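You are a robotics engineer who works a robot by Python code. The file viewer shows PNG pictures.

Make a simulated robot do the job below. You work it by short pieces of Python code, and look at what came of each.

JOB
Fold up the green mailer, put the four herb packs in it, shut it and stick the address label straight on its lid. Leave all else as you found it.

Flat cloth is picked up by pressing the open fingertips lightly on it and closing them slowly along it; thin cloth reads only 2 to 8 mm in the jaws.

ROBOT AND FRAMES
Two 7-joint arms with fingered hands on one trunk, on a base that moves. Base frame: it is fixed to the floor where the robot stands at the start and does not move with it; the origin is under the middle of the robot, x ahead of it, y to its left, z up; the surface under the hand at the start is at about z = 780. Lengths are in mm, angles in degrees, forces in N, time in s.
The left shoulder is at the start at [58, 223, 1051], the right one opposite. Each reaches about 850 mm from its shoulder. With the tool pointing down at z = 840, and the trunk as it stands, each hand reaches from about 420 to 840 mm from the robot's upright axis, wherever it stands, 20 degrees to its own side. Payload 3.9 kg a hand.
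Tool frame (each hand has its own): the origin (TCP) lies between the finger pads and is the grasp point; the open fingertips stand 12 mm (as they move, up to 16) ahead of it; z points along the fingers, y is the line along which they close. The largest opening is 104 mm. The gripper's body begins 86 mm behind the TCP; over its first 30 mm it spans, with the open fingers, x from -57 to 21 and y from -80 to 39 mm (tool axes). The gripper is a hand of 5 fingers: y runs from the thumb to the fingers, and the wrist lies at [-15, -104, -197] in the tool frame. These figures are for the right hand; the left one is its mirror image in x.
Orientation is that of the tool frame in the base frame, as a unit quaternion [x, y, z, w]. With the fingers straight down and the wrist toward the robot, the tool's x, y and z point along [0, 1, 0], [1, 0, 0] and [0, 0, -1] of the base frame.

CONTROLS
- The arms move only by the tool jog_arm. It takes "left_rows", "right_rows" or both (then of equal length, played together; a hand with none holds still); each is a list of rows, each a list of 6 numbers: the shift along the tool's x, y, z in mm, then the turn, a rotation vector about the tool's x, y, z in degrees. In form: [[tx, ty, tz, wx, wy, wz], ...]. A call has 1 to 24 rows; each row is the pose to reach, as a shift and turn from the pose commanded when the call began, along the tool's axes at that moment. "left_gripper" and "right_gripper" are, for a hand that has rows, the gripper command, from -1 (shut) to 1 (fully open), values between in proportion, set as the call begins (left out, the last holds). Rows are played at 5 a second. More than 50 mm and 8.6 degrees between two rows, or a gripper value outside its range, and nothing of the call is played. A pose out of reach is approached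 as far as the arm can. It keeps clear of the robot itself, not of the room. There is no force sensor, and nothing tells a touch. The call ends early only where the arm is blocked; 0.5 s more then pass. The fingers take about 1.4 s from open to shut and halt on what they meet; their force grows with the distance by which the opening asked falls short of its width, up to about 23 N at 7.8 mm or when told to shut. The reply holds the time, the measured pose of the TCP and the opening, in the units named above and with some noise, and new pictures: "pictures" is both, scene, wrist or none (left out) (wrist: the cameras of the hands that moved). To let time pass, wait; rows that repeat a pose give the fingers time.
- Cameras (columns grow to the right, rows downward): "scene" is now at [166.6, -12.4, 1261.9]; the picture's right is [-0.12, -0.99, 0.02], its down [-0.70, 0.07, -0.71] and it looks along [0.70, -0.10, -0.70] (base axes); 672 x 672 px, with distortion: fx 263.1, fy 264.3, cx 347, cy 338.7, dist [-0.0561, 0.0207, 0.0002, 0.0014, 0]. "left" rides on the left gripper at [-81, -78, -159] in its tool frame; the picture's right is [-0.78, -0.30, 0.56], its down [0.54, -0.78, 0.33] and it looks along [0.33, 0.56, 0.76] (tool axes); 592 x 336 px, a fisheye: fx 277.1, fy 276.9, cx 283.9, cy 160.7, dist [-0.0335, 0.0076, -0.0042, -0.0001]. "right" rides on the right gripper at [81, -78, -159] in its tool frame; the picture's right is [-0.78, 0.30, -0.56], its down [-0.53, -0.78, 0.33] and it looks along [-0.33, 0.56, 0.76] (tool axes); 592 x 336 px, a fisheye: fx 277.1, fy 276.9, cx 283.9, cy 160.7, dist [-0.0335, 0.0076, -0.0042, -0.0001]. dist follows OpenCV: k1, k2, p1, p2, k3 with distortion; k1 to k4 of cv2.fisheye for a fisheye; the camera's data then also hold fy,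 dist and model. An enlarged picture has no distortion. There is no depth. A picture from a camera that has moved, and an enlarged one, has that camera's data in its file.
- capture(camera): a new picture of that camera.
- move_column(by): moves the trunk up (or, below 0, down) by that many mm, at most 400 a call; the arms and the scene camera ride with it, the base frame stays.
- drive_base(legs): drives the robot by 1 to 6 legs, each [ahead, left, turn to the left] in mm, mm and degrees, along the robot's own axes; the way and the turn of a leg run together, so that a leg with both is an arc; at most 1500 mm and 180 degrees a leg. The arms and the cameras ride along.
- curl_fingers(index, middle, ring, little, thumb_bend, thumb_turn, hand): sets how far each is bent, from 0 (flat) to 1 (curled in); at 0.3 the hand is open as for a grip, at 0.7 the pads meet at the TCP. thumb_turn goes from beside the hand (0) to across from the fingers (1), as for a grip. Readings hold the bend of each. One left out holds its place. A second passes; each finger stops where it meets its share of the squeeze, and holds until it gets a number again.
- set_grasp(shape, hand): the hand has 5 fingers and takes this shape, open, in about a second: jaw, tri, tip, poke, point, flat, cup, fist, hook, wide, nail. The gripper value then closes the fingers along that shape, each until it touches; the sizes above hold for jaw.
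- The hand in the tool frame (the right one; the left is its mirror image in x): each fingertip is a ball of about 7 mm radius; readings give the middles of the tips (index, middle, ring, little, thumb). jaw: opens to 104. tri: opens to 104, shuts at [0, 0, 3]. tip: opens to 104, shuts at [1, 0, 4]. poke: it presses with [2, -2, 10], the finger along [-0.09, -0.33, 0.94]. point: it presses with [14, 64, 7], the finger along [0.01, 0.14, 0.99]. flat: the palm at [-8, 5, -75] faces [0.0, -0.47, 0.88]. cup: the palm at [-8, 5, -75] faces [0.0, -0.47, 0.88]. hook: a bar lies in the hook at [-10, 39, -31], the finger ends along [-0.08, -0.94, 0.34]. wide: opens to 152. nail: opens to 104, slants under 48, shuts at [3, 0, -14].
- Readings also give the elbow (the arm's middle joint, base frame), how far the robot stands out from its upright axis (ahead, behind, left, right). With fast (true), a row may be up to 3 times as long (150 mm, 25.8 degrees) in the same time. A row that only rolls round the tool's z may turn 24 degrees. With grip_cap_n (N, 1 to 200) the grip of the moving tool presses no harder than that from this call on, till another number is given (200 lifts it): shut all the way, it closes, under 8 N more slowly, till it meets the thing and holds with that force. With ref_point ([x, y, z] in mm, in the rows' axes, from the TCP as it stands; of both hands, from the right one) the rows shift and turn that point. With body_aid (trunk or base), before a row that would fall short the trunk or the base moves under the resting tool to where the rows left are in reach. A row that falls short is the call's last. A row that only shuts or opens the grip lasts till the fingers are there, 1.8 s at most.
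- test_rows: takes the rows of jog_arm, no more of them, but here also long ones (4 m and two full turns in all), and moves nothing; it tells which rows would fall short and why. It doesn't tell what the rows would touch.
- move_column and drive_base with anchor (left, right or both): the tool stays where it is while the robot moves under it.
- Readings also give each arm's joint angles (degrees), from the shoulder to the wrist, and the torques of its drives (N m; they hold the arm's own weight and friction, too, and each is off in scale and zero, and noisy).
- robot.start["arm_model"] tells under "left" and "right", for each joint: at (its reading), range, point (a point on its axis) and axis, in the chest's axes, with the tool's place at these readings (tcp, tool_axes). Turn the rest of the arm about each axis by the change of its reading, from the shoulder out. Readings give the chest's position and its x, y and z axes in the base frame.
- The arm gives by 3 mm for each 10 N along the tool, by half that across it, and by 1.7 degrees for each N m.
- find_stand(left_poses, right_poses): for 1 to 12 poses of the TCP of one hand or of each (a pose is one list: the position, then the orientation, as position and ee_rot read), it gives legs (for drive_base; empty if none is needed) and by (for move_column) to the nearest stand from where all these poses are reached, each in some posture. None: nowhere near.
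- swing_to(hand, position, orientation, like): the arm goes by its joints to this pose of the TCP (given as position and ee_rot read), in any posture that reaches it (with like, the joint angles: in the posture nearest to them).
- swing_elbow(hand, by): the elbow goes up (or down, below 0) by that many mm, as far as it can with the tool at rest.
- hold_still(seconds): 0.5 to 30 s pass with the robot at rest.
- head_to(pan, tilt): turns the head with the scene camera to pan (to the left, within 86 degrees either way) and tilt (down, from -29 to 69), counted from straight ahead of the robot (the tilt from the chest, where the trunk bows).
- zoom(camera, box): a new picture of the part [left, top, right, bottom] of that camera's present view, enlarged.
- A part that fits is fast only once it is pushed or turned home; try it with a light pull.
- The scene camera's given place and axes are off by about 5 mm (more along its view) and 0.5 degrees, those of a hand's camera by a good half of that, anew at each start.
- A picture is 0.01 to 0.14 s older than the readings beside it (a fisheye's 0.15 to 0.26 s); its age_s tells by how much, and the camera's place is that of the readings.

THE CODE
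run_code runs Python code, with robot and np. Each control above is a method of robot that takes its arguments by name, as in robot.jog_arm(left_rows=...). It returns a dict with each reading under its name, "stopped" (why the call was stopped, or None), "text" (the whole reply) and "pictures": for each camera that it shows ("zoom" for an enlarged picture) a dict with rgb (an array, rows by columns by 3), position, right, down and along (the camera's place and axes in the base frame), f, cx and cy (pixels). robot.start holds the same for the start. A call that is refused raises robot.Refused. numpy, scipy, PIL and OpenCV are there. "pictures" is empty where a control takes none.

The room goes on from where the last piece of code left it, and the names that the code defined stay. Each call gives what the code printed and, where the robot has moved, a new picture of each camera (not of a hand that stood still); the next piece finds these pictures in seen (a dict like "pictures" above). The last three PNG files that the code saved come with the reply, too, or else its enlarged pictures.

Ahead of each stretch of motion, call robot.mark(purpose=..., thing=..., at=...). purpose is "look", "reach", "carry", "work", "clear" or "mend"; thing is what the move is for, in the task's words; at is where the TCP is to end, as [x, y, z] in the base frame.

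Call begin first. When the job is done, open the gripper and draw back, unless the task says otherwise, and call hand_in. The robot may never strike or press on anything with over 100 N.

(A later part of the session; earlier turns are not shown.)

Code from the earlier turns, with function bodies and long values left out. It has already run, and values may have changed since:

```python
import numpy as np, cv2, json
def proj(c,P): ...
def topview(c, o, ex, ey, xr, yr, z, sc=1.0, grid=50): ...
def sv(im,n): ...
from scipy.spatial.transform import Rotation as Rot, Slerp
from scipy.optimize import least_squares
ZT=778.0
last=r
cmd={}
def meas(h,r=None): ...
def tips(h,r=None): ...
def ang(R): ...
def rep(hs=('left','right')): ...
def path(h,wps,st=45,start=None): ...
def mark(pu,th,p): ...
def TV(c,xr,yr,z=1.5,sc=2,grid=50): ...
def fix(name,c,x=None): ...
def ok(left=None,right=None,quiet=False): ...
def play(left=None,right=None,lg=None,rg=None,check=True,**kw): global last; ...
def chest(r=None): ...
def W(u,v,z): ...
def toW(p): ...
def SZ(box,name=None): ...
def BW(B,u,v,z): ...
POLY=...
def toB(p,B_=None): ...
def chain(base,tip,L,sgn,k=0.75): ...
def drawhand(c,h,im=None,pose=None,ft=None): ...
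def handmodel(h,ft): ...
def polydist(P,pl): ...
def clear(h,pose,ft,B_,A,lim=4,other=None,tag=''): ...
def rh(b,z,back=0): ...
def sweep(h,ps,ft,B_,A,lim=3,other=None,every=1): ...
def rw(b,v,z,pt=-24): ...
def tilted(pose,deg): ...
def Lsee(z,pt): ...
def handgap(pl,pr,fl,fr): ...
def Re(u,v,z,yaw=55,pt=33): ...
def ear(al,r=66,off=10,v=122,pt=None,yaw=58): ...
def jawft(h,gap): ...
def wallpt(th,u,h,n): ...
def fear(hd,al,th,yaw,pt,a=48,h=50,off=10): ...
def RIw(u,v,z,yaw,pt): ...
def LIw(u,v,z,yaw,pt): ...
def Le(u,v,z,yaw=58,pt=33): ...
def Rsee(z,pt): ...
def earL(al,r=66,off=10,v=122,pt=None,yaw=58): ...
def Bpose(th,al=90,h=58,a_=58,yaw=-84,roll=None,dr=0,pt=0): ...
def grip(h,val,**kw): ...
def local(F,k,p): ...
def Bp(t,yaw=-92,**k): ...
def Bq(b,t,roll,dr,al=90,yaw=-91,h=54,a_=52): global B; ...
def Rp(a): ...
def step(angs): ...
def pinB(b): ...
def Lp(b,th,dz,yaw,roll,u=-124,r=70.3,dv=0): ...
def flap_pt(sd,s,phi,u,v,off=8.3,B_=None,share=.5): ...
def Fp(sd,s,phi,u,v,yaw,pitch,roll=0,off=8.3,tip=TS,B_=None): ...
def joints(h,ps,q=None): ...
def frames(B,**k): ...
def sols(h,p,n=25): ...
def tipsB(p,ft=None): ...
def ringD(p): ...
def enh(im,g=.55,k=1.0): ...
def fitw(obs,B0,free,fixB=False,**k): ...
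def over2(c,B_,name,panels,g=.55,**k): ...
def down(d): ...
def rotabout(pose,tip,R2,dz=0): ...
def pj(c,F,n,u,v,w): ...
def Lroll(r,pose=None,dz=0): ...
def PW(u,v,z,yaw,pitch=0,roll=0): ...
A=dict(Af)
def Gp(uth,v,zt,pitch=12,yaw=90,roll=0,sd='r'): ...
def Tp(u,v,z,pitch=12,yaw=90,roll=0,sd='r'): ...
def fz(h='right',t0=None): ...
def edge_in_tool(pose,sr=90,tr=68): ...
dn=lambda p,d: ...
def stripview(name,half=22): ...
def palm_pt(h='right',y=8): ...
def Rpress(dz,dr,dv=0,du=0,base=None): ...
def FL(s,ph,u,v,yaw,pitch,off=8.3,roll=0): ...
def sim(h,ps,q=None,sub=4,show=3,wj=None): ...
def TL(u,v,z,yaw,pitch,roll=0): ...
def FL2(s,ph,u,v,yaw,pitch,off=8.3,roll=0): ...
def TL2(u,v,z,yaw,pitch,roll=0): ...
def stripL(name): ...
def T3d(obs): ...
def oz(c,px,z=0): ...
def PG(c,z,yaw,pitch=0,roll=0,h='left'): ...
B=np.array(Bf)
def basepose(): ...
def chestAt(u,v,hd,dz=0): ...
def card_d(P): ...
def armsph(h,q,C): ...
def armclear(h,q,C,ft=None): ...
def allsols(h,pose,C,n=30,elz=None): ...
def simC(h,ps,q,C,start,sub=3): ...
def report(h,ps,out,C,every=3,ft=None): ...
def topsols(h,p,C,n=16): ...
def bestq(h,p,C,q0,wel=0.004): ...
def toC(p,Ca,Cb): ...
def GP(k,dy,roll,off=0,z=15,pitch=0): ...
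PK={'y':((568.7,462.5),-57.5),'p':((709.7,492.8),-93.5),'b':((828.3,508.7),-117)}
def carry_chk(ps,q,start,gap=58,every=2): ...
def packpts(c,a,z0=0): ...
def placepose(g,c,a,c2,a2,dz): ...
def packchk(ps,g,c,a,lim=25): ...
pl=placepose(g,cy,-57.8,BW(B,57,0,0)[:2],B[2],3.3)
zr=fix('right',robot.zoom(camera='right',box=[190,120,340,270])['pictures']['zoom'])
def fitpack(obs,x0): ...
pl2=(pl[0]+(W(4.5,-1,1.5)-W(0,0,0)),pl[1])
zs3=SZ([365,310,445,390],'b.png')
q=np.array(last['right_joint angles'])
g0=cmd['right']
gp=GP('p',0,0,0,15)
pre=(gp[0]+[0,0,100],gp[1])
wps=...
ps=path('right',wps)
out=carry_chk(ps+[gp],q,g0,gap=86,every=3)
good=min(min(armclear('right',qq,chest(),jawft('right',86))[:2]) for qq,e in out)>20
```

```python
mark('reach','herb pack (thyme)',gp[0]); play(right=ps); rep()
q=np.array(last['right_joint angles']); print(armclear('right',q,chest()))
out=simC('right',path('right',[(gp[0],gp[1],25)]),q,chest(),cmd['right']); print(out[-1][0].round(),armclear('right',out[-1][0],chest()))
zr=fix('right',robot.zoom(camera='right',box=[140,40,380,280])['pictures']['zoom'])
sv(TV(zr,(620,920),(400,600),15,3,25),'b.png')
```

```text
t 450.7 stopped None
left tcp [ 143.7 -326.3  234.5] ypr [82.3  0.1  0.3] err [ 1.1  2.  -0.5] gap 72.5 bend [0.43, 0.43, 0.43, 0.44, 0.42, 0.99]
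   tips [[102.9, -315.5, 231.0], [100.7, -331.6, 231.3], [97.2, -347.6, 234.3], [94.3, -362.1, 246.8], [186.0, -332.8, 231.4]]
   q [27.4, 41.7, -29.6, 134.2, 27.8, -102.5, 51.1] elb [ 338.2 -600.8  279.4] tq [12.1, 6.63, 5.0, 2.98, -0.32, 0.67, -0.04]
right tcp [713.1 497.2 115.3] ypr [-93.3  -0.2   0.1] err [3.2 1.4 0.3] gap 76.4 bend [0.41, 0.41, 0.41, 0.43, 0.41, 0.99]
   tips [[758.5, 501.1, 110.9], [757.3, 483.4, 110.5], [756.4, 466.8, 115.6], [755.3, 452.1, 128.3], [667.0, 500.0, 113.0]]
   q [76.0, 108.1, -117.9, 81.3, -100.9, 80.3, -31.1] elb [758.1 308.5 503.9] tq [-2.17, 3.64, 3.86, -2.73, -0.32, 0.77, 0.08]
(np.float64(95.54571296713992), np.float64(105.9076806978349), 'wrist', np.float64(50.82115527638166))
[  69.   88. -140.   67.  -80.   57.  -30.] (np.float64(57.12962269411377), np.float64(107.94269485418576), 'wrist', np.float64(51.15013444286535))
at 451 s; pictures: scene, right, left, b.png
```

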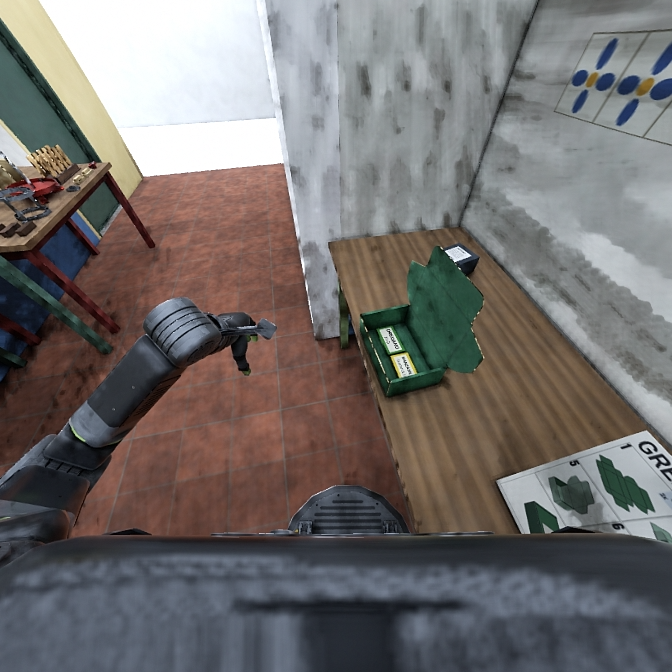

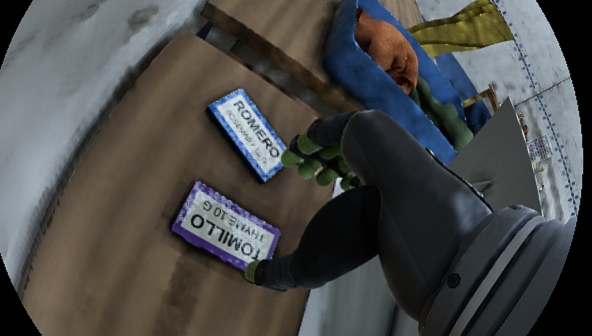

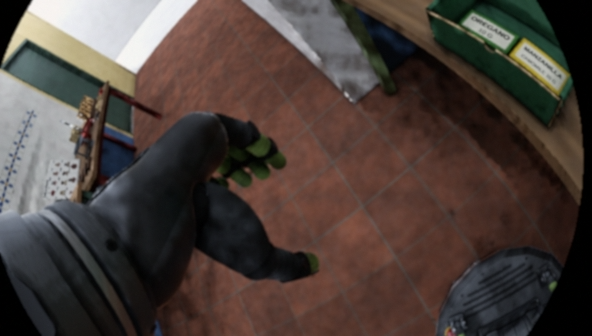

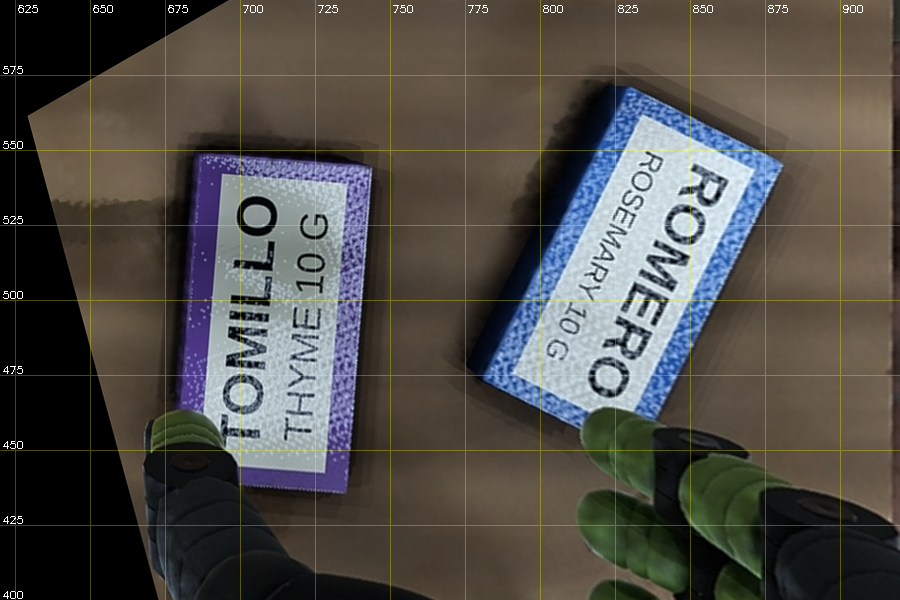

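```python
PK['p']=((709.7,491.3),-94); PK['b']=((831,509),-116.4)
gp=GP('p',0,0,0,15)
ps=path('right',[(gp[0]+[0,0,30],gp[1],25),(gp[0],gp[1],15)])
mark('reach','herb pack (thyme)',gp[0]); play(right=ps)
q=np.array(last['right_joint angles']); e=meas('right')[0]-gp[0]; print(q,armclear('right',q,chest()),e)
if abs(e[2])<3.5: grip('right',-1,grip_cap_n=14)
rep()
zr=fix('right',robot.zoom(camera='right',box=[190,120,370,300])['pictures']['zoom'])
sv(TV(zr,(630,810),(400,580),15,4,25),'b.png')
```

```text
[  66.5   88.8 -137.5   66.8  -80.1   56.8  -30.2] (np.float64(57.33683401763131), np.float64(108.4724864510845), 'wrist', np.float64(50.77551952915667)) [ 0.5 -2.8  0.5]
t 454.1 stopped None
left tcp [ 143.3 -327.4  235.3] ypr [82.3 -0.1  0.2] err [0.7 0.8 0.3] gap 72.5 bend [0.43, 0.43, 0.43, 0.44, 0.42, 0.99]
   tips [[102.5, -316.6, 231.7], [100.3, -332.8, 232.0], [96.8, -348.7, 235.0], [93.9, -363.2, 247.5], [185.6, -334.0, 232.2]]
   q [27.5, 41.7, -29.6, 134.2, 27.9, -102.6, 51.1] elb [ 338.4 -597.7  274.8] tq [12.78, 6.42, 4.76, 3.4, -0.3, 0.61, -0.01]
right tcp [712.4 496.   15.5] ypr [-94.    0.   -0.1] err [2.5 1.7 0.5] gap 50.7 bend [0.51, 0.51, 0.52, 0.44, 0.5, 1.0]
   tips [[744.8, 499.9, 11.0], [744.0, 482.9, 11.8], [741.2, 465.7, 15.1], [751.9, 450.5, 27.2], [677.3, 499.4, 12.4]]
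   q [66.5, 88.8, -137.5, 66.8, -80.1, 56.8, -30.3] elb [666.6 339.6 473. ] tq [0.77, 6.58, 0.91, -3.46, -0.32, 0.69, 0.01]
at 454 s; pictures: scene, right, b.png
```

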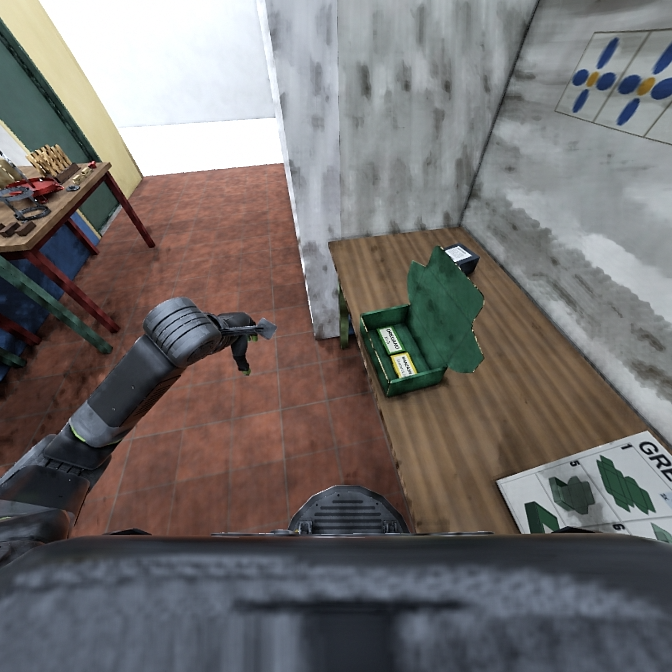

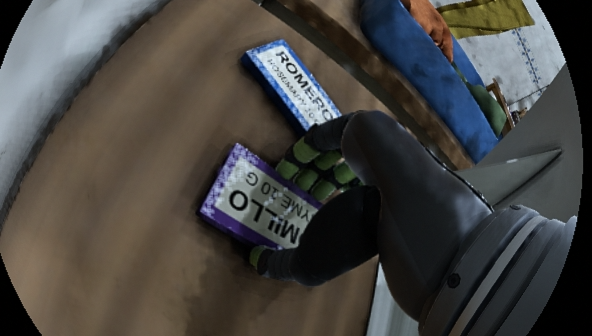

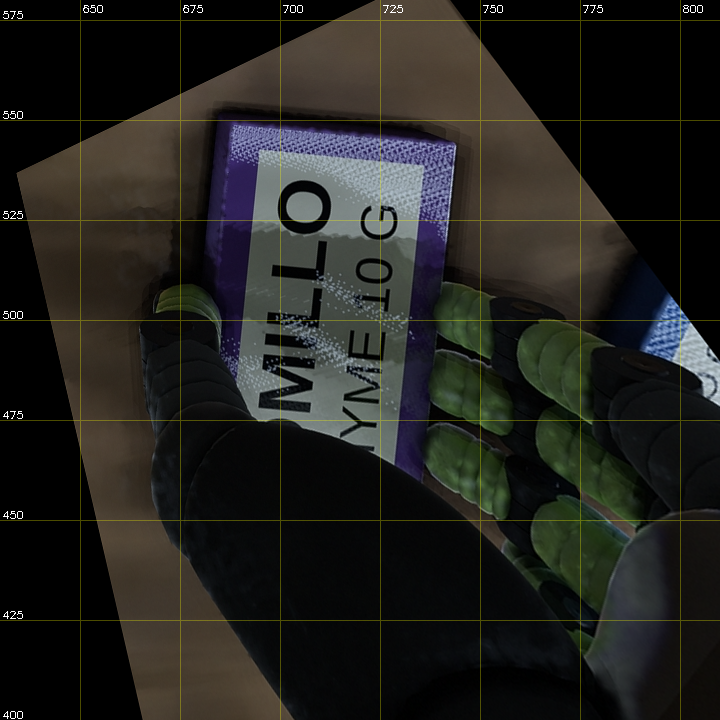

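```python
zs=SZ([365,310,445,390]); 
ex_=W(*BW(B,1,0,0))-W(*BW(B,0,0,0)); ey_=W(*BW(B,0,1,0))-W(*BW(B,0,0,0))
def TB(c,xr,yr,z,sc=3,grid=20,B_=None):
    b=B if B_ is None else B_; o=W(*BW(b,0,0,0)); return topview(c,o,W(*BW(b,1,0,0))-o,W(*BW(b,0,1,0))-o,xr,yr,ZT+z,sc,grid)
sv(TB(zs,(-140,140),(-100,100),18),'a.png')
g=cmd['right']; gm=meas('right'); cp=(710.5,493); q=np.array(last['right_joint angles'])
pl=placepose(gm,cp,-95,BW(B,58,-1,0)[:2],B[2],18.5); print(toW(pl[0]),ang(pl[1]))
wps=[(g[0]+[0,0,30],g[1],15),(g[0]+[0,0,90],g[1],35),PW(620,492,160,-85,-3,0),PW(470,470,195,-68,-8,0),PW(362,385,230,-50,-15,0),PW(330,230,245,-35,-25,6),PW(290,70,215,-14,-22,6),PW(175,58,155,0,-7,0),(pl[0]+[0,0,78],pl[1])]
ps=path('right',wps); out=carry_chk(ps,q,g,every=5); packchk(ps,gm,cp,-95,lim=18)
if min(min(armclear('right',qq,chest(),jawft('right',55))[:2]) for qq,e in out)>20:
    mark('carry','herb pack (thyme)',pl[0]); play(right=ps); rep()
    zs3=SZ([375,305,455,385],'b.png')
```

```text
[126.9  71.5  34. ] [ 4.2  0.  -0.1]
   [710. 494.  30.] -94 [69, 92, -135, 70, -85, 61, -29] elb [683. 335. 478.] clr [62, 103] e 0.0
   [650. 493. 142.] -88 [73, 106, -108, 87, -103, 86, -30] elb [749. 312. 507.] clr [105, 101] e 0.0
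   [470. 470. 195.] -68 [79, 94, -96, 92, -107, 97, -35] elb [681. 336. 490.] clr [125, 85] e 0.0
   [354. 346. 234.] -46 [84, 86, -91, 109, -104, 99, -33] elb [638. 342. 487.] clr [150, 39] e 0.0
   [310. 150. 230.] -24 [83, 70, -91, 132, -107, 97, -15] elb [547. 337. 475.] clr [138, 137] e 0.0
   [175.  58. 155.] 0 [81, 30, -101, 99, -116, 102, -31] elb [357. 219. 442.] clr [170, 282] e 0.0
   [127.  72. 112.] 4 [78, 21, -107, 83, -123, 97, -38] elb [334. 180. 424.] clr [191, 318] e 0.0
worst clr 39 margin 11 maxerr 0.0 maxstep 12
 pack 20 [310. 150. 230.] {'dr': 13}
 pack 27 [127.  72. 112.] {'tr': 16, 'ir': 16}
t 461.5 stopped None
left tcp [ 141.  -327.6  234.2] ypr [82.3 -0.1  0.1] err [-1.6  0.6 -0.8] gap 72.5 bend [0.43, 0.43, 0.43, 0.44, 0.42, 0.99]
   tips [[100.2, -316.8, 230.6], [98.0, -332.9, 230.8], [94.5, -348.9, 233.7], [91.6, -363.4, 246.3], [183.3, -334.2, 231.2]]
   q [28.0, 41.7, -29.9, 134.4, 28.1, -103.0, 51.4] elb [ 338.4 -597.4  276.8] tq [13.15, 5.75, 4.63, 3.5, -0.3, 0.56, -0.02]
right tcp [128.8  71.6 111.1] ypr [ 4.3 -0.1  0.1] err [ 1.9  0.1 -0.9] gap 50.6 bend [0.51, 0.51, 0.53, 0.44, 0.49, 0.99]
   tips [[120.4, 102.3, 107.0], [137.5, 102.8, 106.8], [154.7, 104.5, 110.6], [168.2, 117.3, 122.6], [130.4, 36.3, 108.5]]
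   q [77.8, 22.4, -105.2, 84.9, -123.6, 98.2, -38.2] elb [336.6 185.1 419.7] tq [16.44, 0.48, 5.83, -0.74, -0.49, 0.54, 0.0]
at 462 s; pictures: scene, right, a.png, b.png
```

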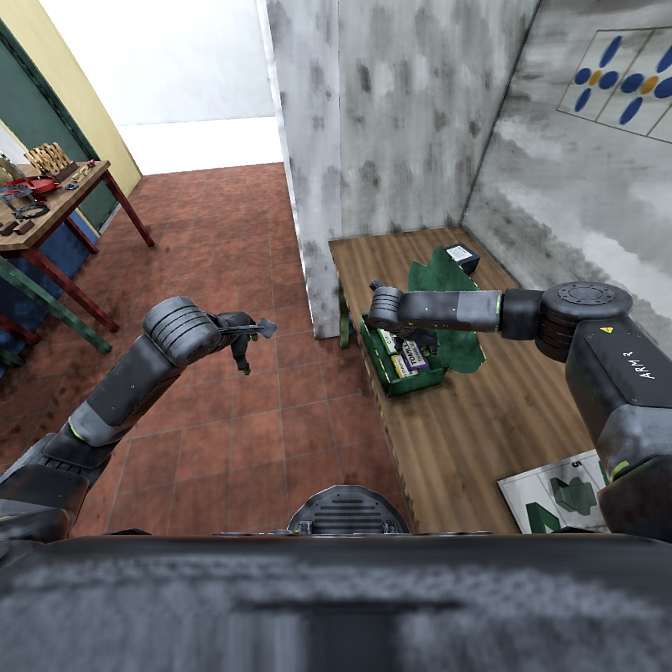

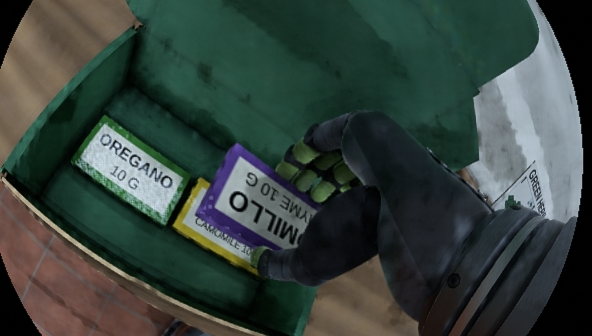

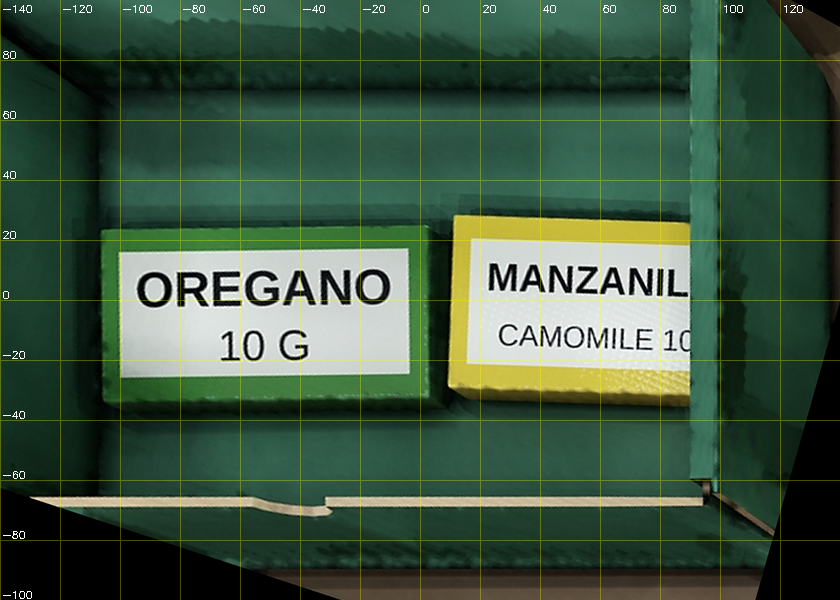

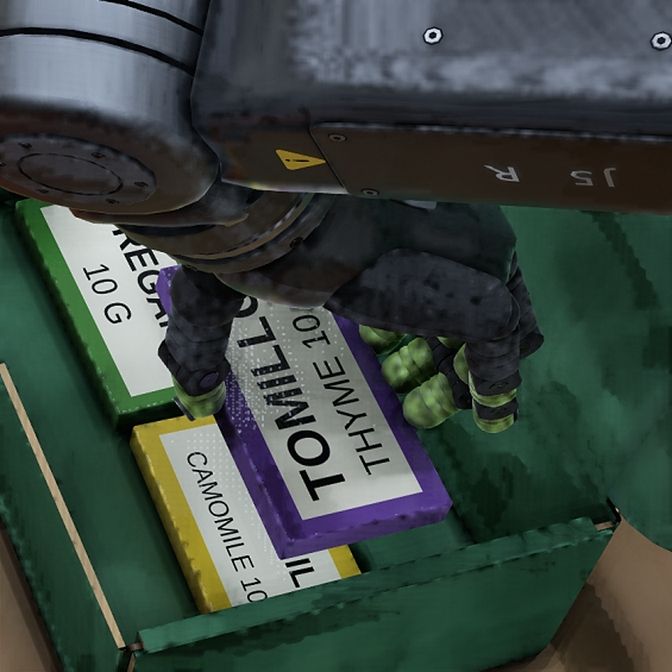

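```python
print(POLY['dr'],POLY['tk'],POLY['lid'],POLY['b'],POLY['sr'],POLY['f'])
pl=placepose(gm,cp,-95,BW(B,46,-3,0)[:2],B[2]-1,18.5)
ps=path('right',[(pl[0]+[0,0,18],pl[1],25),(pl[0],pl[1],7)])
mark('carry','herb pack (thyme)',pl[0]); play(right=ps); print(toW(meas('right')[0]),toW(pl[0]))
grip('right',0.4)
lo=(pl[0]+[0,0,-15.5],pl[1]); mark('reach','herb pack (camomile)',lo[0]); play(right=path('right',[(lo[0],lo[1],8)])); rep()
zs3=SZ([365,310,445,390],'b.png')
```

```text
[(116, 165), (135, 169), (155, 184), (175, 210), (188, 236), (188, 289), (116, 316)] [(-113, 323), (113, 323), (113, 380), (108, 392), (96, 397), (-96, 397), (-108, 392), (-113, 380), (-113, 323)] [(-116, 162), (116, 162), (116, 323), (-116, 323)] [(-126, 81.5), (126, 81.5), (126, 162), (-126, 162)] [(129, -83), (210, -83), (210, 83), (129, 83)] [(-126, -81.5), (126, -81.5), (126, -162.5), (12, -162.5), (0, -151), (-12, -162.5), (-126, -162.5)]
[115.7  70.5  33.2] [115.1  68.9  34. ]
t 465.7 stopped None
left tcp [ 141.  -327.8  234.1] ypr [82.3 -0.1  0.1] err [-1.6  0.5 -0.9] gap 72.5 bend [0.43, 0.43, 0.43, 0.44, 0.42, 0.99]
   tips [[100.2, -316.9, 230.5], [98.0, -333.1, 230.7], [94.4, -349.0, 233.6], [91.5, -363.6, 246.2], [183.3, -334.3, 231.1]]
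   q [28.0, 41.7, -29.9, 134.4, 28.1, -103.0, 51.4] elb [ 338.4 -597.4  276.8] tq [12.91, 5.82, 4.85, 3.15, -0.29, 0.6, -0.02]
right tcp [115.4  70.8  17.8] ypr [ 3.6  0.1 -0.3] err [ 0.3  1.9 -0.7] gap 74.5 bend [0.42, 0.42, 0.42, 0.43, 0.41, 0.99]
   tips [[107.0, 113.0, 14.0], [124.2, 114.5, 13.6], [140.8, 116.1, 18.1], [154.4, 119.0, 30.8], [118.7, 26.2, 14.3]]
   q [68.8, 15.1, -108.5, 67.5, -127.7, 88.2, -39.8] elb [333.6 142.7 371.1] tq [16.08, 0.14, 4.47, -0.13, -0.51, 0.7, 0.1]
at 466 s; pictures: scene, right, b.png
```

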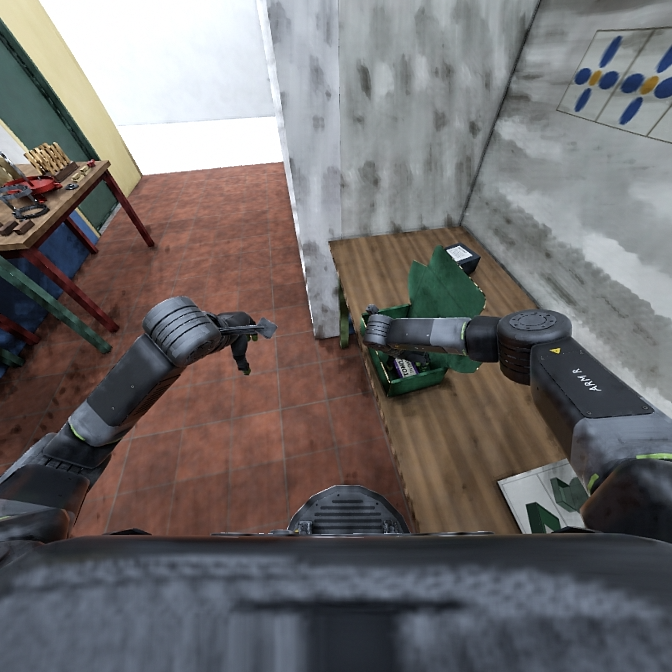

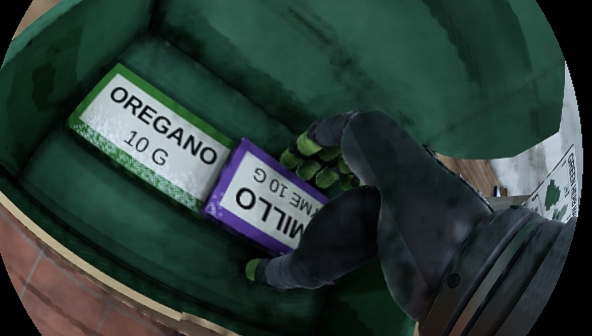

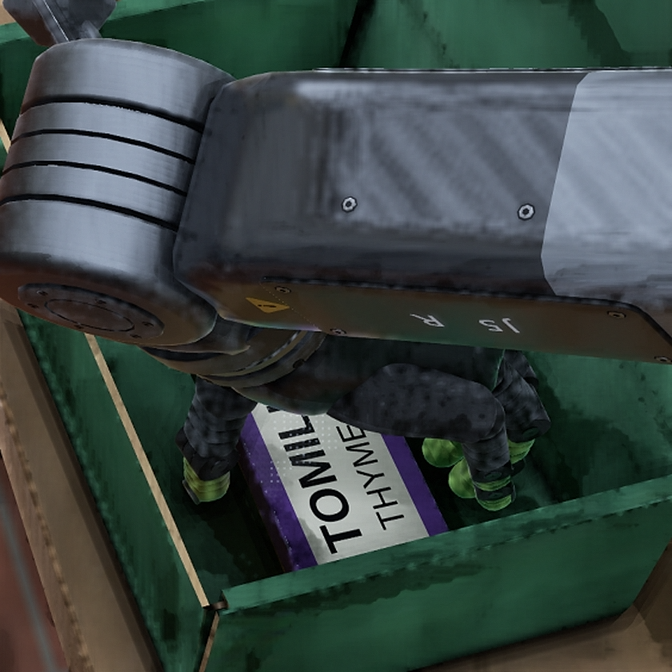

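```python
sl_=(lo[0]-ex_*9.5,lo[1]); mark('carry','herb pack (camomile)',sl_[0])
grip('right',-1,grip_cap_n=9); print(last['right_finger_gap'],tips('right').round())
play(right=path('right',[(sl_[0],sl_[1],5)]),check=False); print(toW(meas('right')[0]),toW(sl_[0]))
mark('clear','herb pack (camomile)',sl_[0]+[0,0,110]); grip('right',0.45); rep()
q=np.array(last['right_joint angles']); g0=cmd['right']
gb=GP('b',4,10,-2,16.5); pre=(gb[0]+[0,0,100],gb[1])
wps=[(g0[0]+[0,0,30],g0[1],15),(g0[0]+[0,0,100],g0[1],35),PW(175,58,160,0,-7,0),PW(295,70,220,-16,-22,6),PW(335,230,250,-35,-25,6),PW(362,385,232,-50,-15,0),PW(470,470,195,-68,-8,0),PW(620,492,175,-85,-3,2),PW(740,500,150,-102,0,8),pre]
ps=path('right',wps); out=carry_chk(ps+[gb],q,g0,gap=78,every=3)
good=min(min(armclear('right',qq,chest(),jawft('right',78))[:2]) for qq,e in out)>20; print(good, ok(right=ps), min(armclear('right',qq,chest())[3] for qq,e in out))
print((toW(gb[0]+jawft('right',56)@gb[1].T)).round())
```

```text
53.2 [[108. 103.  14.]
 [124. 104.  14.]
 [141. 104.  17.]
 [156. 117.  30.]
 [117.  36.  14.]]
[105.8  69.7  17.9] [105.6  68.4  18.5]
t 469.5 stopped None
left tcp [ 140.9 -327.8  234.1] ypr [82.3 -0.1  0.1] err [-1.7  0.5 -0.9] gap 72.5 bend [0.43, 0.43, 0.43, 0.44, 0.42, 0.99]
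   tips [[100.1, -317.0, 230.5], [97.9, -333.1, 230.7], [94.3, -349.1, 233.6], [91.4, -363.6, 246.2], [183.2, -334.3, 231.1]]
   q [28.0, 41.7, -29.9, 134.4, 28.1, -103.0, 51.4] elb [ 338.4 -597.4  276.8] tq [13.02, 5.96, 5.06, 3.42, -0.29, 0.59, -0.01]
right tcp [105.8  69.9  17.9] ypr [ 3.6  0.1 -0.3] err [ 0.2  1.5 -0.6] gap 75.9 bend [0.41, 0.41, 0.41, 0.4, 0.4, 0.99]
   tips [[97.3, 114.1, 14.3], [114.3, 114.4, 13.8], [129.9, 116.1, 16.8], [146.4, 120.8, 31.6], [108.2, 23.2, 14.8]]
   q [68.7, 13.7, -108.3, 64.6, -127.4, 87.5, -41.2] elb [331.4 138.1 368.4] tq [16.36, -0.07, 4.22, -0.5, -0.51, 0.63, 0.07]
   [106.  68.  34.] 3 [70, 14, -108, 66, -127, 89, -41] elb [327. 139. 375.] clr [197, 327] e 0.0
   [106.  68. 118.] 3 [78, 19, -105, 78, -122, 98, -41] elb [326. 167. 422.] clr [203, 339] e 0.0
   [215.  62. 180.] -5 [81, 38, -97, 112, -113, 104, -22] elb [389. 254. 445.] clr [143, 249] e 0.0
   [305. 110. 228.] -21 [81, 63, -90, 134, -107, 100, -10] elb [508. 325. 466.] clr [129, 165] e 0.0
   [335. 230. 250.] -35 [83, 84, -87, 129, -103, 96, -23] elb [627. 341. 486.] clr [149, 81] e 0.0
   [355. 346. 236.] -46 [83, 87, -89, 110, -104, 100, -33] elb [640. 340. 486.] clr [149, 38] e 0.0
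   [416. 428. 214.] -59 [80, 91, -91, 98, -106, 100, -36] elb [663. 337. 488.] clr [135, 61] e 0.0
   [508. 476. 190.] -72 [77, 98, -95, 93, -106, 96, -34] elb [702. 328. 495.] clr [115, 87] e 0.0
   [620. 492. 175.] -85 [74, 108, -101, 91, -106, 92, -30] elb [753. 307. 510.] clr [114, 96] e 0.0
   [740. 500. 150.] -102 [73, 114, -112, 86, -104, 83, -22] elb [785. 288. 518.] clr [109, 99] e 0.0
   [831. 510. 117.] -112 [77, 114, -126, 72, -97, 74, -24] elb [790. 286. 506.] clr [98, 121] e 0.0
   [831. 510.  17.] -112 [50, 85, -147, 56, -49, 44, -33] elb [661. 335. 454.] clr [60, 127] e 0.0
worst clr 38 margin 0 maxerr 0.0 maxstep 48
31 [831. 510.  17.] middleT-table:2 ringT-table:3 thumbT-table:4 indexT-table:6 middleD-table:8 ringD-table:9 indexD-table:12
True True 44.12463356462581
[[866. 503.  12.]
 [860. 488.   8.]
 [854. 472.   9.]
 [847. 456.  22.]
 [799. 524.  12.]]
at 470 s; pictures: scene, right
```

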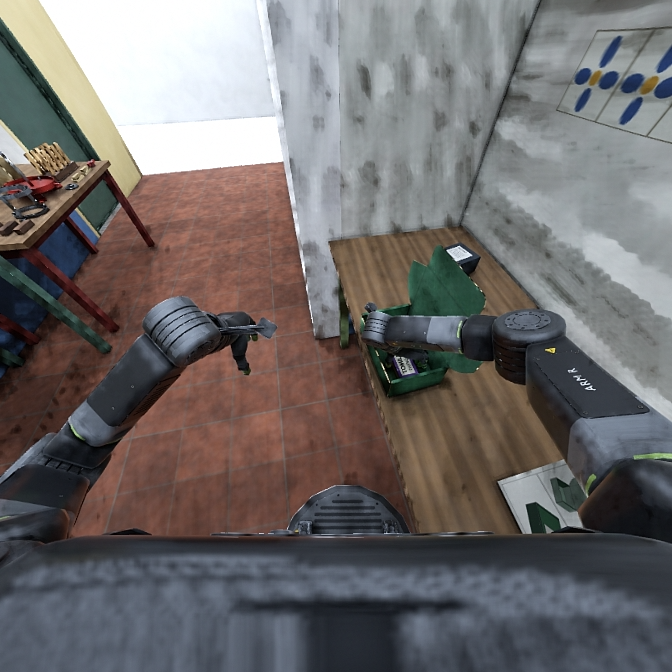

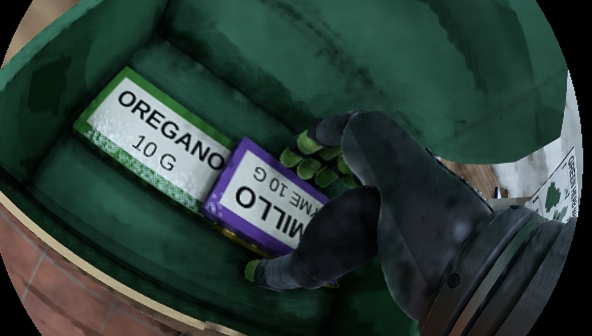

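```python
mark('reach','herb pack (rosemary)',gb[0]); play(right=ps); rep()
q=np.array(last['right_joint angles']); print(armclear('right',q,chest()))
ps=path('right',[(gb[0]+[0,0,30],gb[1],25),(gb[0],gb[1],15)]); out=simC('right',ps,q,chest(),cmd['right']); report('right',ps,out,chest(),every=1); print(ok(right=ps))
zr=fix('right',robot.zoom(camera='right',box=[140,100,380,336])['pictures']['zoom'])
sv(TV(zr,(740,940),(420,600),15,3,25),'b.png')
zs=SZ([365,310,445,390]); sv(TB(zs,(-140,140),(-100,100),18),'a.png')
```

```text
t 477.8 stopped None
left tcp [ 143.9 -326.2  234.9] ypr [82.3  0.1  0.3] err [ 1.3  2.1 -0.1] gap 72.5 bend [0.43, 0.43, 0.43, 0.44, 0.42, 0.99]
   tips [[103.1, -315.4, 231.4], [100.9, -331.5, 231.7], [97.3, -347.5, 234.7], [94.5, -362.0, 247.2], [186.2, -332.8, 231.8]]
   q [27.7, 41.7, -29.6, 134.2, 28.0, -102.8, 51.1] elb [ 334.7 -595.6  273.8] tq [12.93, 5.48, 4.7, 3.31, -0.32, 0.65, -0.02]
right tcp [831.8 511.8 115.8] ypr [-112.1    0.2   10.1] err [ 0.6  1.9 -1.2] gap 75.9 bend [0.41, 0.41, 0.41, 0.41, 0.4, 0.99]
   tips [[875.5, 500.8, 113.4], [868.6, 485.6, 109.8], [863.2, 470.7, 109.9], [858.3, 452.0, 122.7], [788.9, 530.4, 112.7]]
   q [79.3, 115.1, -126.2, 72.3, -99.5, 75.0, -23.9] elb [794.3 283.7 503.8] tq [-4.83, 2.92, 3.27, -3.43, -0.44, 0.77, 0.11]
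(np.float64(97.18405792969702), np.float64(122.20292802863281), 'palm', np.float64(43.58372155898678))
   [831. 510.  94.] -112 [83, 112, -133, 70, -97, 72, -23] elb [787. 293. 491.] clr [85, 118] e 0.0
   [831. 510.  70.] -112 [87, 109, -142, 66, -95, 68, -23] elb [773. 301. 479.] clr [74, 117] e 0.0
   [831. 510.  47.] -112 [69, 97, -147, 62, -72, 53, -25] elb [712. 328. 485.] clr [75, 119] e 0.0
   [831. 510.  32.] -112 [59, 91, -147, 60, -61, 47, -28] elb [685. 335. 473.] clr [69, 122] e 0.0
   [831. 510.  17.] -112 [51, 86, -147, 56, -51, 44, -31] elb [666. 337. 457.] clr [61, 127] e 0.0
worst clr 61 margin 0 maxerr 0.0 maxstep 22
True
at 478 s; pictures: scene, right, left, b.png, a.png
```

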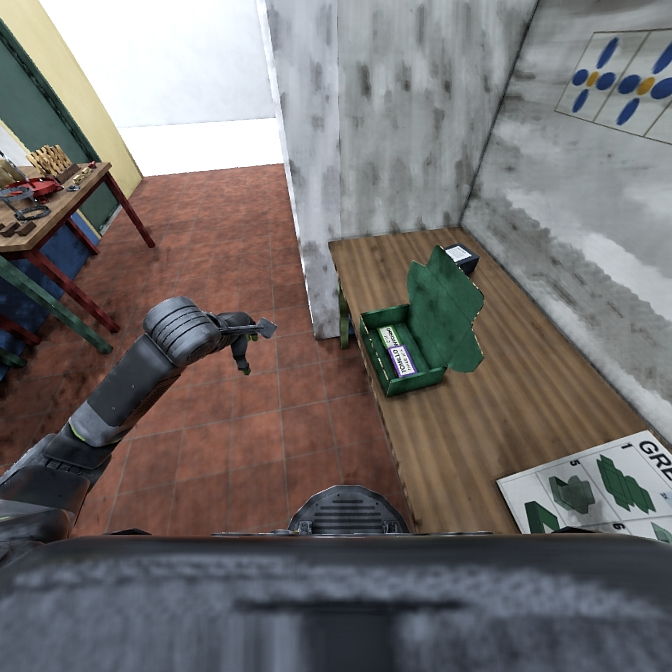

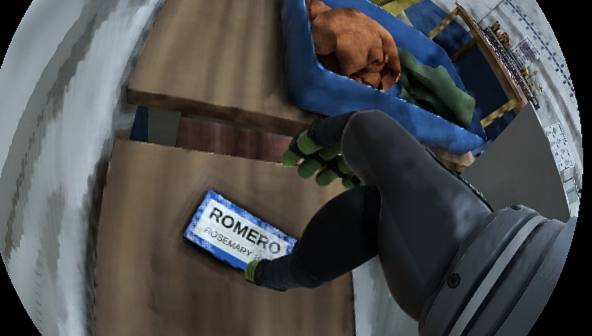

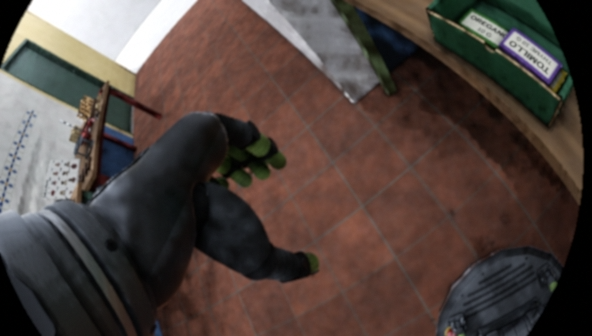

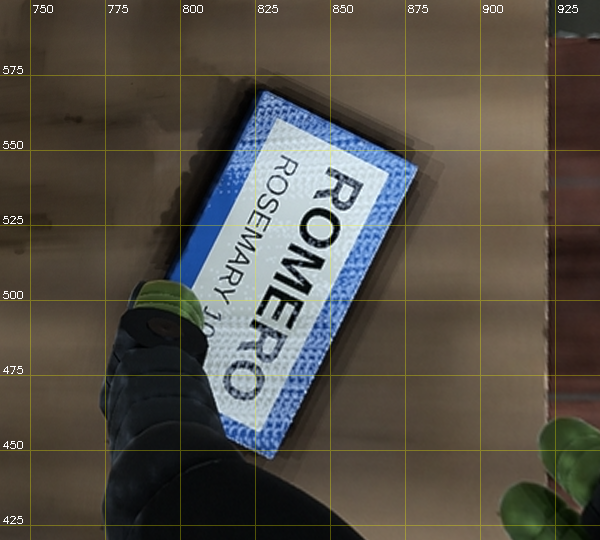

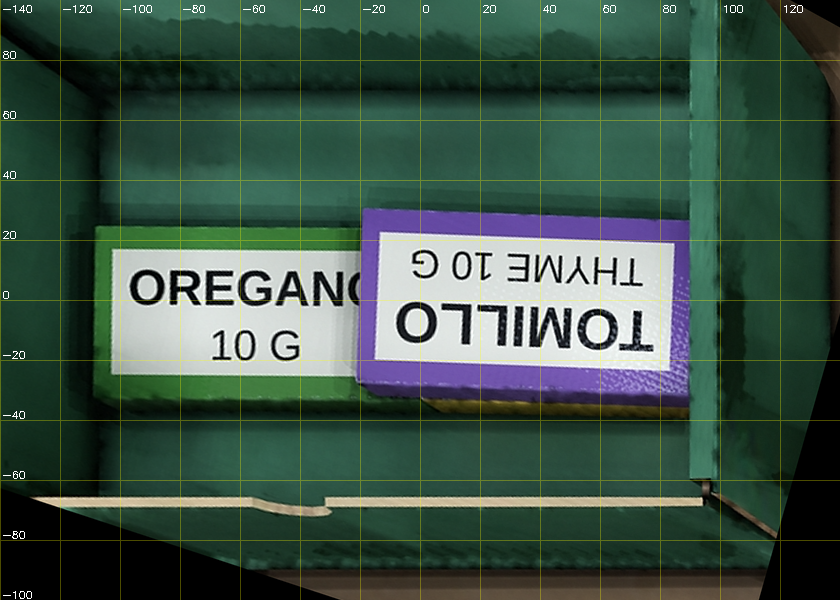

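```python
PK['b']=((829,507),-116.6); gb=GP('b',3,10,-2,16.8)
ps=path('right',[(gb[0]+[0,0,30],gb[1],20),(gb[0],gb[1],15)])
mark('reach','herb pack (rosemary)',gb[0]); play(right=ps)
q=np.array(last['right_joint angles']); e=meas('right')[0]-gb[0]; print(q,armclear('right',q,chest()),e)
if abs(e[2])<3.5: grip('right',-1,grip_cap_n=14)
rep()
zr=fix('right',robot.zoom(camera='right',box=[190,120,370,300])['pictures']['zoom'])
sv(enh(TV(zr,(750,930),(420,600),15,4,25),.7),'b.png'); sv(TB(zs,(-140,140),(-100,100),33),'a.png')
```

```text
[  50.2   85.5 -146.8   55.5  -48.2   44.2  -32.5] (np.float64(62.2722108278416), np.float64(128.5889821708974), 'wrist', np.float64(42.9533194597293)) [ 1.8 -2.7 -0.8]
t 481.2 stopped None
left tcp [ 143.6 -326.2  234.7] ypr [82.3 -0.1  0.2] err [ 1.   2.1 -0.3] gap 72.5 bend [0.43, 0.43, 0.43, 0.44, 0.42, 0.99]
   tips [[102.7, -315.3, 231.1], [100.6, -331.5, 231.4], [97.0, -347.4, 234.4], [94.1, -361.9, 246.9], [185.9, -332.7, 231.6]]
   q [27.5, 41.7, -29.6, 134.2, 27.9, -102.6, 51.1] elb [ 339.3 -599.2  276.5] tq [12.72, 6.03, 4.86, 3.39, -0.3, 0.55, -0.01]
right tcp [830.9 511.7  16.1] ypr [-113.6   -0.3   10. ] err [ 1.6  3.8 -1.2] gap 53.4 bend [0.52, 0.52, 0.53, 0.56, 0.48, 1.0]
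   tips [[860.9, 504.8, 12.6], [855.0, 490.4, 10.3], [846.5, 475.5, 10.3], [839.3, 460.1, 19.4], [796.0, 527.6, 13.9]]
   q [50.2, 85.5, -146.8, 55.4, -48.2, 44.3, -32.5] elb [661.7 337.9 455.5] tq [-0.96, 11.26, -1.97, -3.98, -0.35, 0.55, 0.01]
at 481 s; pictures: scene, right, b.png, a.png
```

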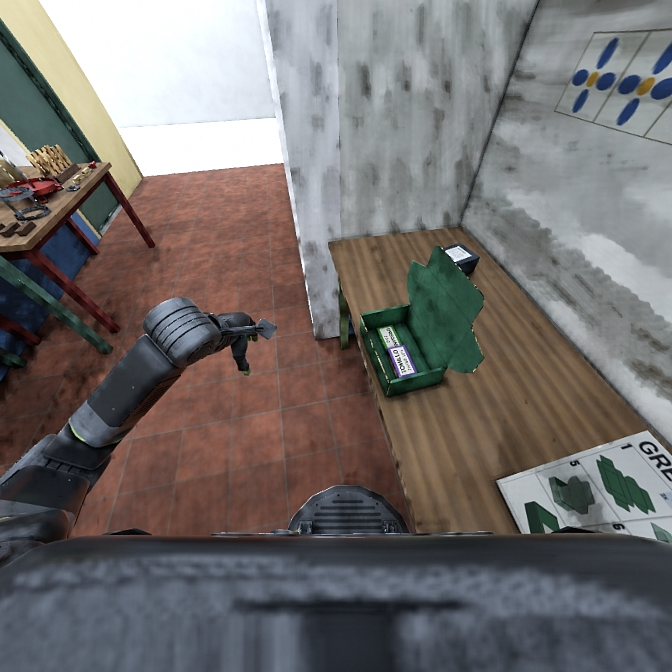

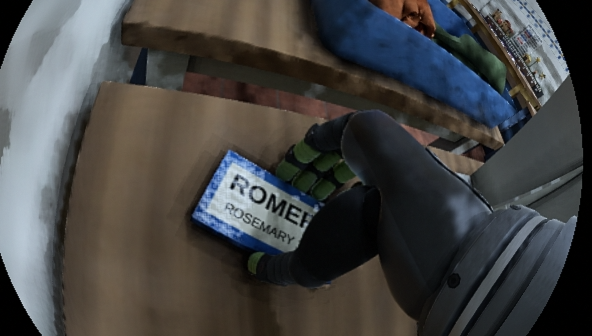

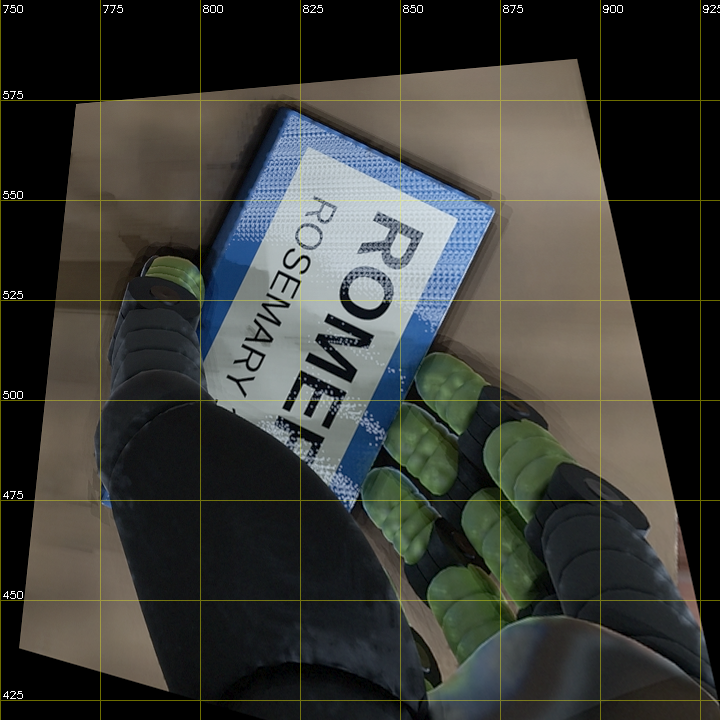

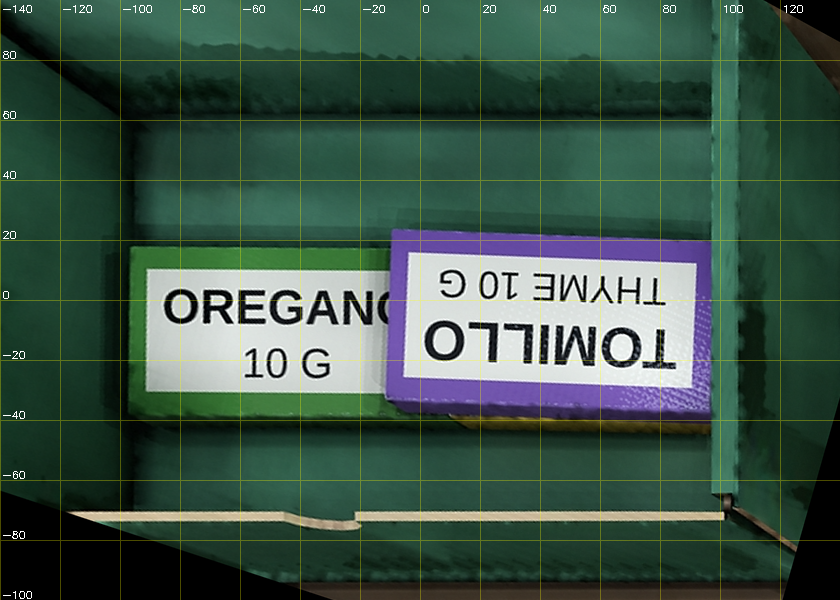

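```python
g=cmd['right']; gm=meas('right'); cb=(824.4,511.7); q=np.array(last['right_joint angles'])
pl=placepose(gm,cb,-115.3,BW(B,34,-6,0)[:2],B[2]-1,33.8); print(toW(pl[0]),ang(pl[1]))
wps=[(g[0]+[0,0,30],g[1],15),(g[0]+[0,0,90],g[1],30),PW(740,500,150,-102,0,8),PW(620,492,175,-85,-3,2),PW(470,470,197,-68,-8,0),PW(364,385,234,-50,-15,0),PW(340,230,252,-35,-25,6),PW(305,65,222,-14,-22,8),PW(175,55,160,0,-7,8),(pl[0]+[0,0,65],pl[1])]
ps=path('right',wps); out=carry_chk(ps,q,g,every=5); packchk(ps,gm,cb,-115.3,lim=18)
if min(min(armclear('right',qq,chest(),jawft('right',55))[:2]) for qq,e in out)>20:
    mark('carry','herb pack (rosemary)',pl[0]); play(right=ps); rep()
    zs3=SZ([375,305,455,385],'b.png')
```

```text
[103.4  69.5  49.9] [ 3.9 -0.3 10. ]
   [829. 508.  32.] -114 [55, 91, -143, 60, -60, 48, -27] elb [684. 335. 473.] clr [69, 123] e 0.0
   [770. 503. 136.] -106 [53, 111, -108, 82, -92, 71, -20] elb [759. 304. 546.] clr [111, 106] e 0.0
   [582. 487. 180.] -81 [56, 104, -85, 93, -101, 89, -29] elb [729. 320. 527.] clr [112, 92] e 0.0
   [417. 428. 216.] -59 [63, 90, -74, 98, -106, 100, -35] elb [664. 340. 489.] clr [136, 61] e 0.0
   [346. 269. 248.] -39 [66, 86, -70, 123, -104, 99, -26] elb [640. 343. 481.] clr [144, 54] e 0.0
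   [305.  65. 222.] -14 [67, 54, -77, 136, -114, 110, -9] elb [475. 304. 413.] clr [80, 192] e 0.0
   [139.  62. 137.] 2 [70, 28, -92, 96, -134, 104, -33] elb [367. 211. 392.] clr [136, 308] e 0.0
   [103.  69. 115.] 4 [70, 24, -95, 85, -138, 99, -37] elb [354. 189. 386.] clr [153, 335] e 0.0
worst clr 36 margin 4 maxerr 0.0 maxstep 10
t 490.1 stopped None
left tcp [ 141.7 -327.4  234.4] ypr [82.3 -0.1  0.1] err [-0.9  0.9 -0.6] gap 72.5 bend [0.43, 0.43, 0.43, 0.44, 0.42, 0.99]
   tips [[100.9, -316.5, 230.8], [98.7, -332.7, 231.0], [95.1, -348.6, 233.9], [92.2, -363.2, 246.5], [184.0, -333.9, 231.4]]
   q [27.7, 41.6, -29.7, 134.4, 27.9, -102.9, 51.2] elb [ 337.2 -599.2  277.4] tq [12.94, 5.71, 4.79, 3.24, -0.32, 0.57, -0.02]
right tcp [103.2  68.3 115.9] ypr [ 3.9 -0.2 10. ] err [-0.2 -1.2  1. ] gap 0.0 bend [0.7, 0.72, 0.71, 0.71, 0.71, 1.0]
   tips [[94.7, 70.7, 113.2], [113.5, 69.9, 111.7], [129.0, 73.9, 111.4], [147.6, 77.3, 120.7], [103.7, 65.8, 113.7]]
   q [77.3, 23.3, -105.2, 87.0, -130.5, 94.4, -31.5] elb [339.6 189.3 419.5] tq [15.78, 0.6, 5.77, -0.3, -0.59, 0.47, -0.01]
at 490 s; pictures: scene, right, b.png
```

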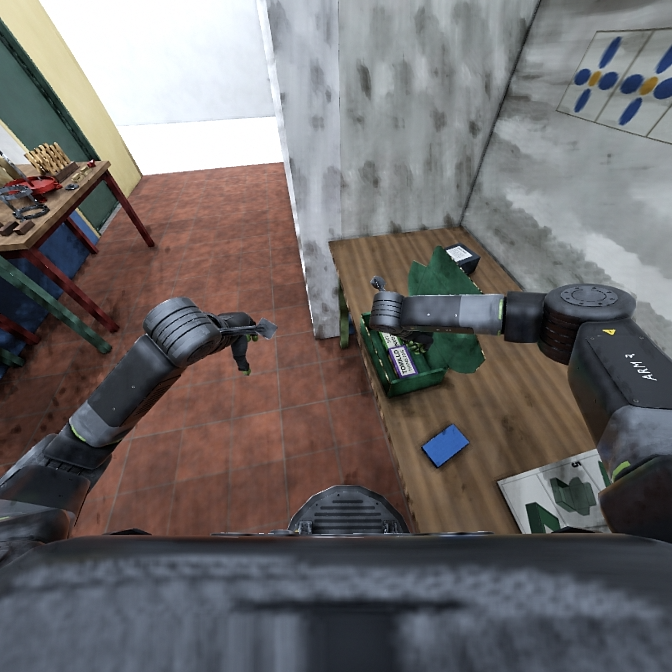

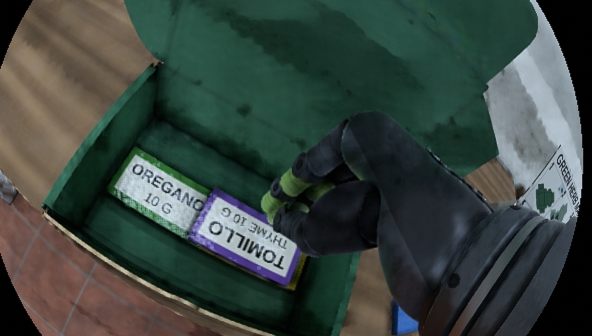

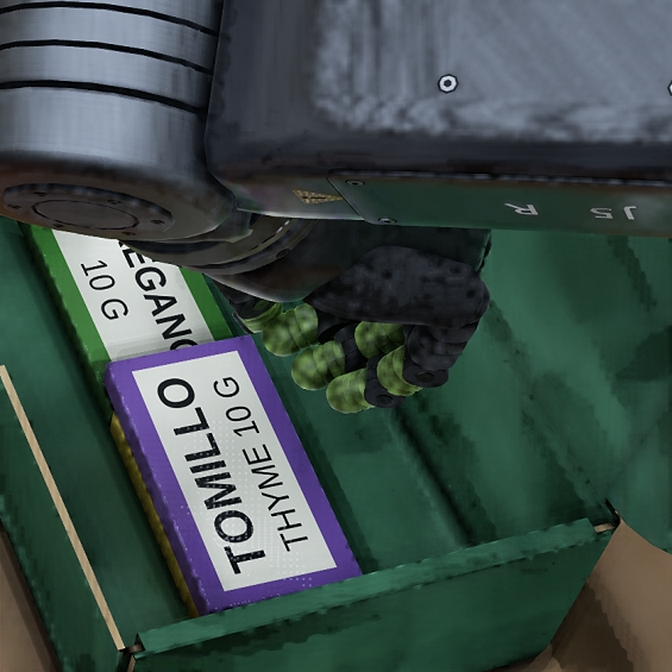

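```python
zs=SZ([405,405,485,485],'a.png'); sv(TV(zs,(270,470),(0,200),15,4,25),'b.png')
zs2=SZ([340,235,500,405]); over2(zs2,B,'c.png',['f','sr','sl','b','lid','dr','dl','tk'],g=.8,**A)
```

```text
at 490 s; pictures: a.png, b.png, c.png
```

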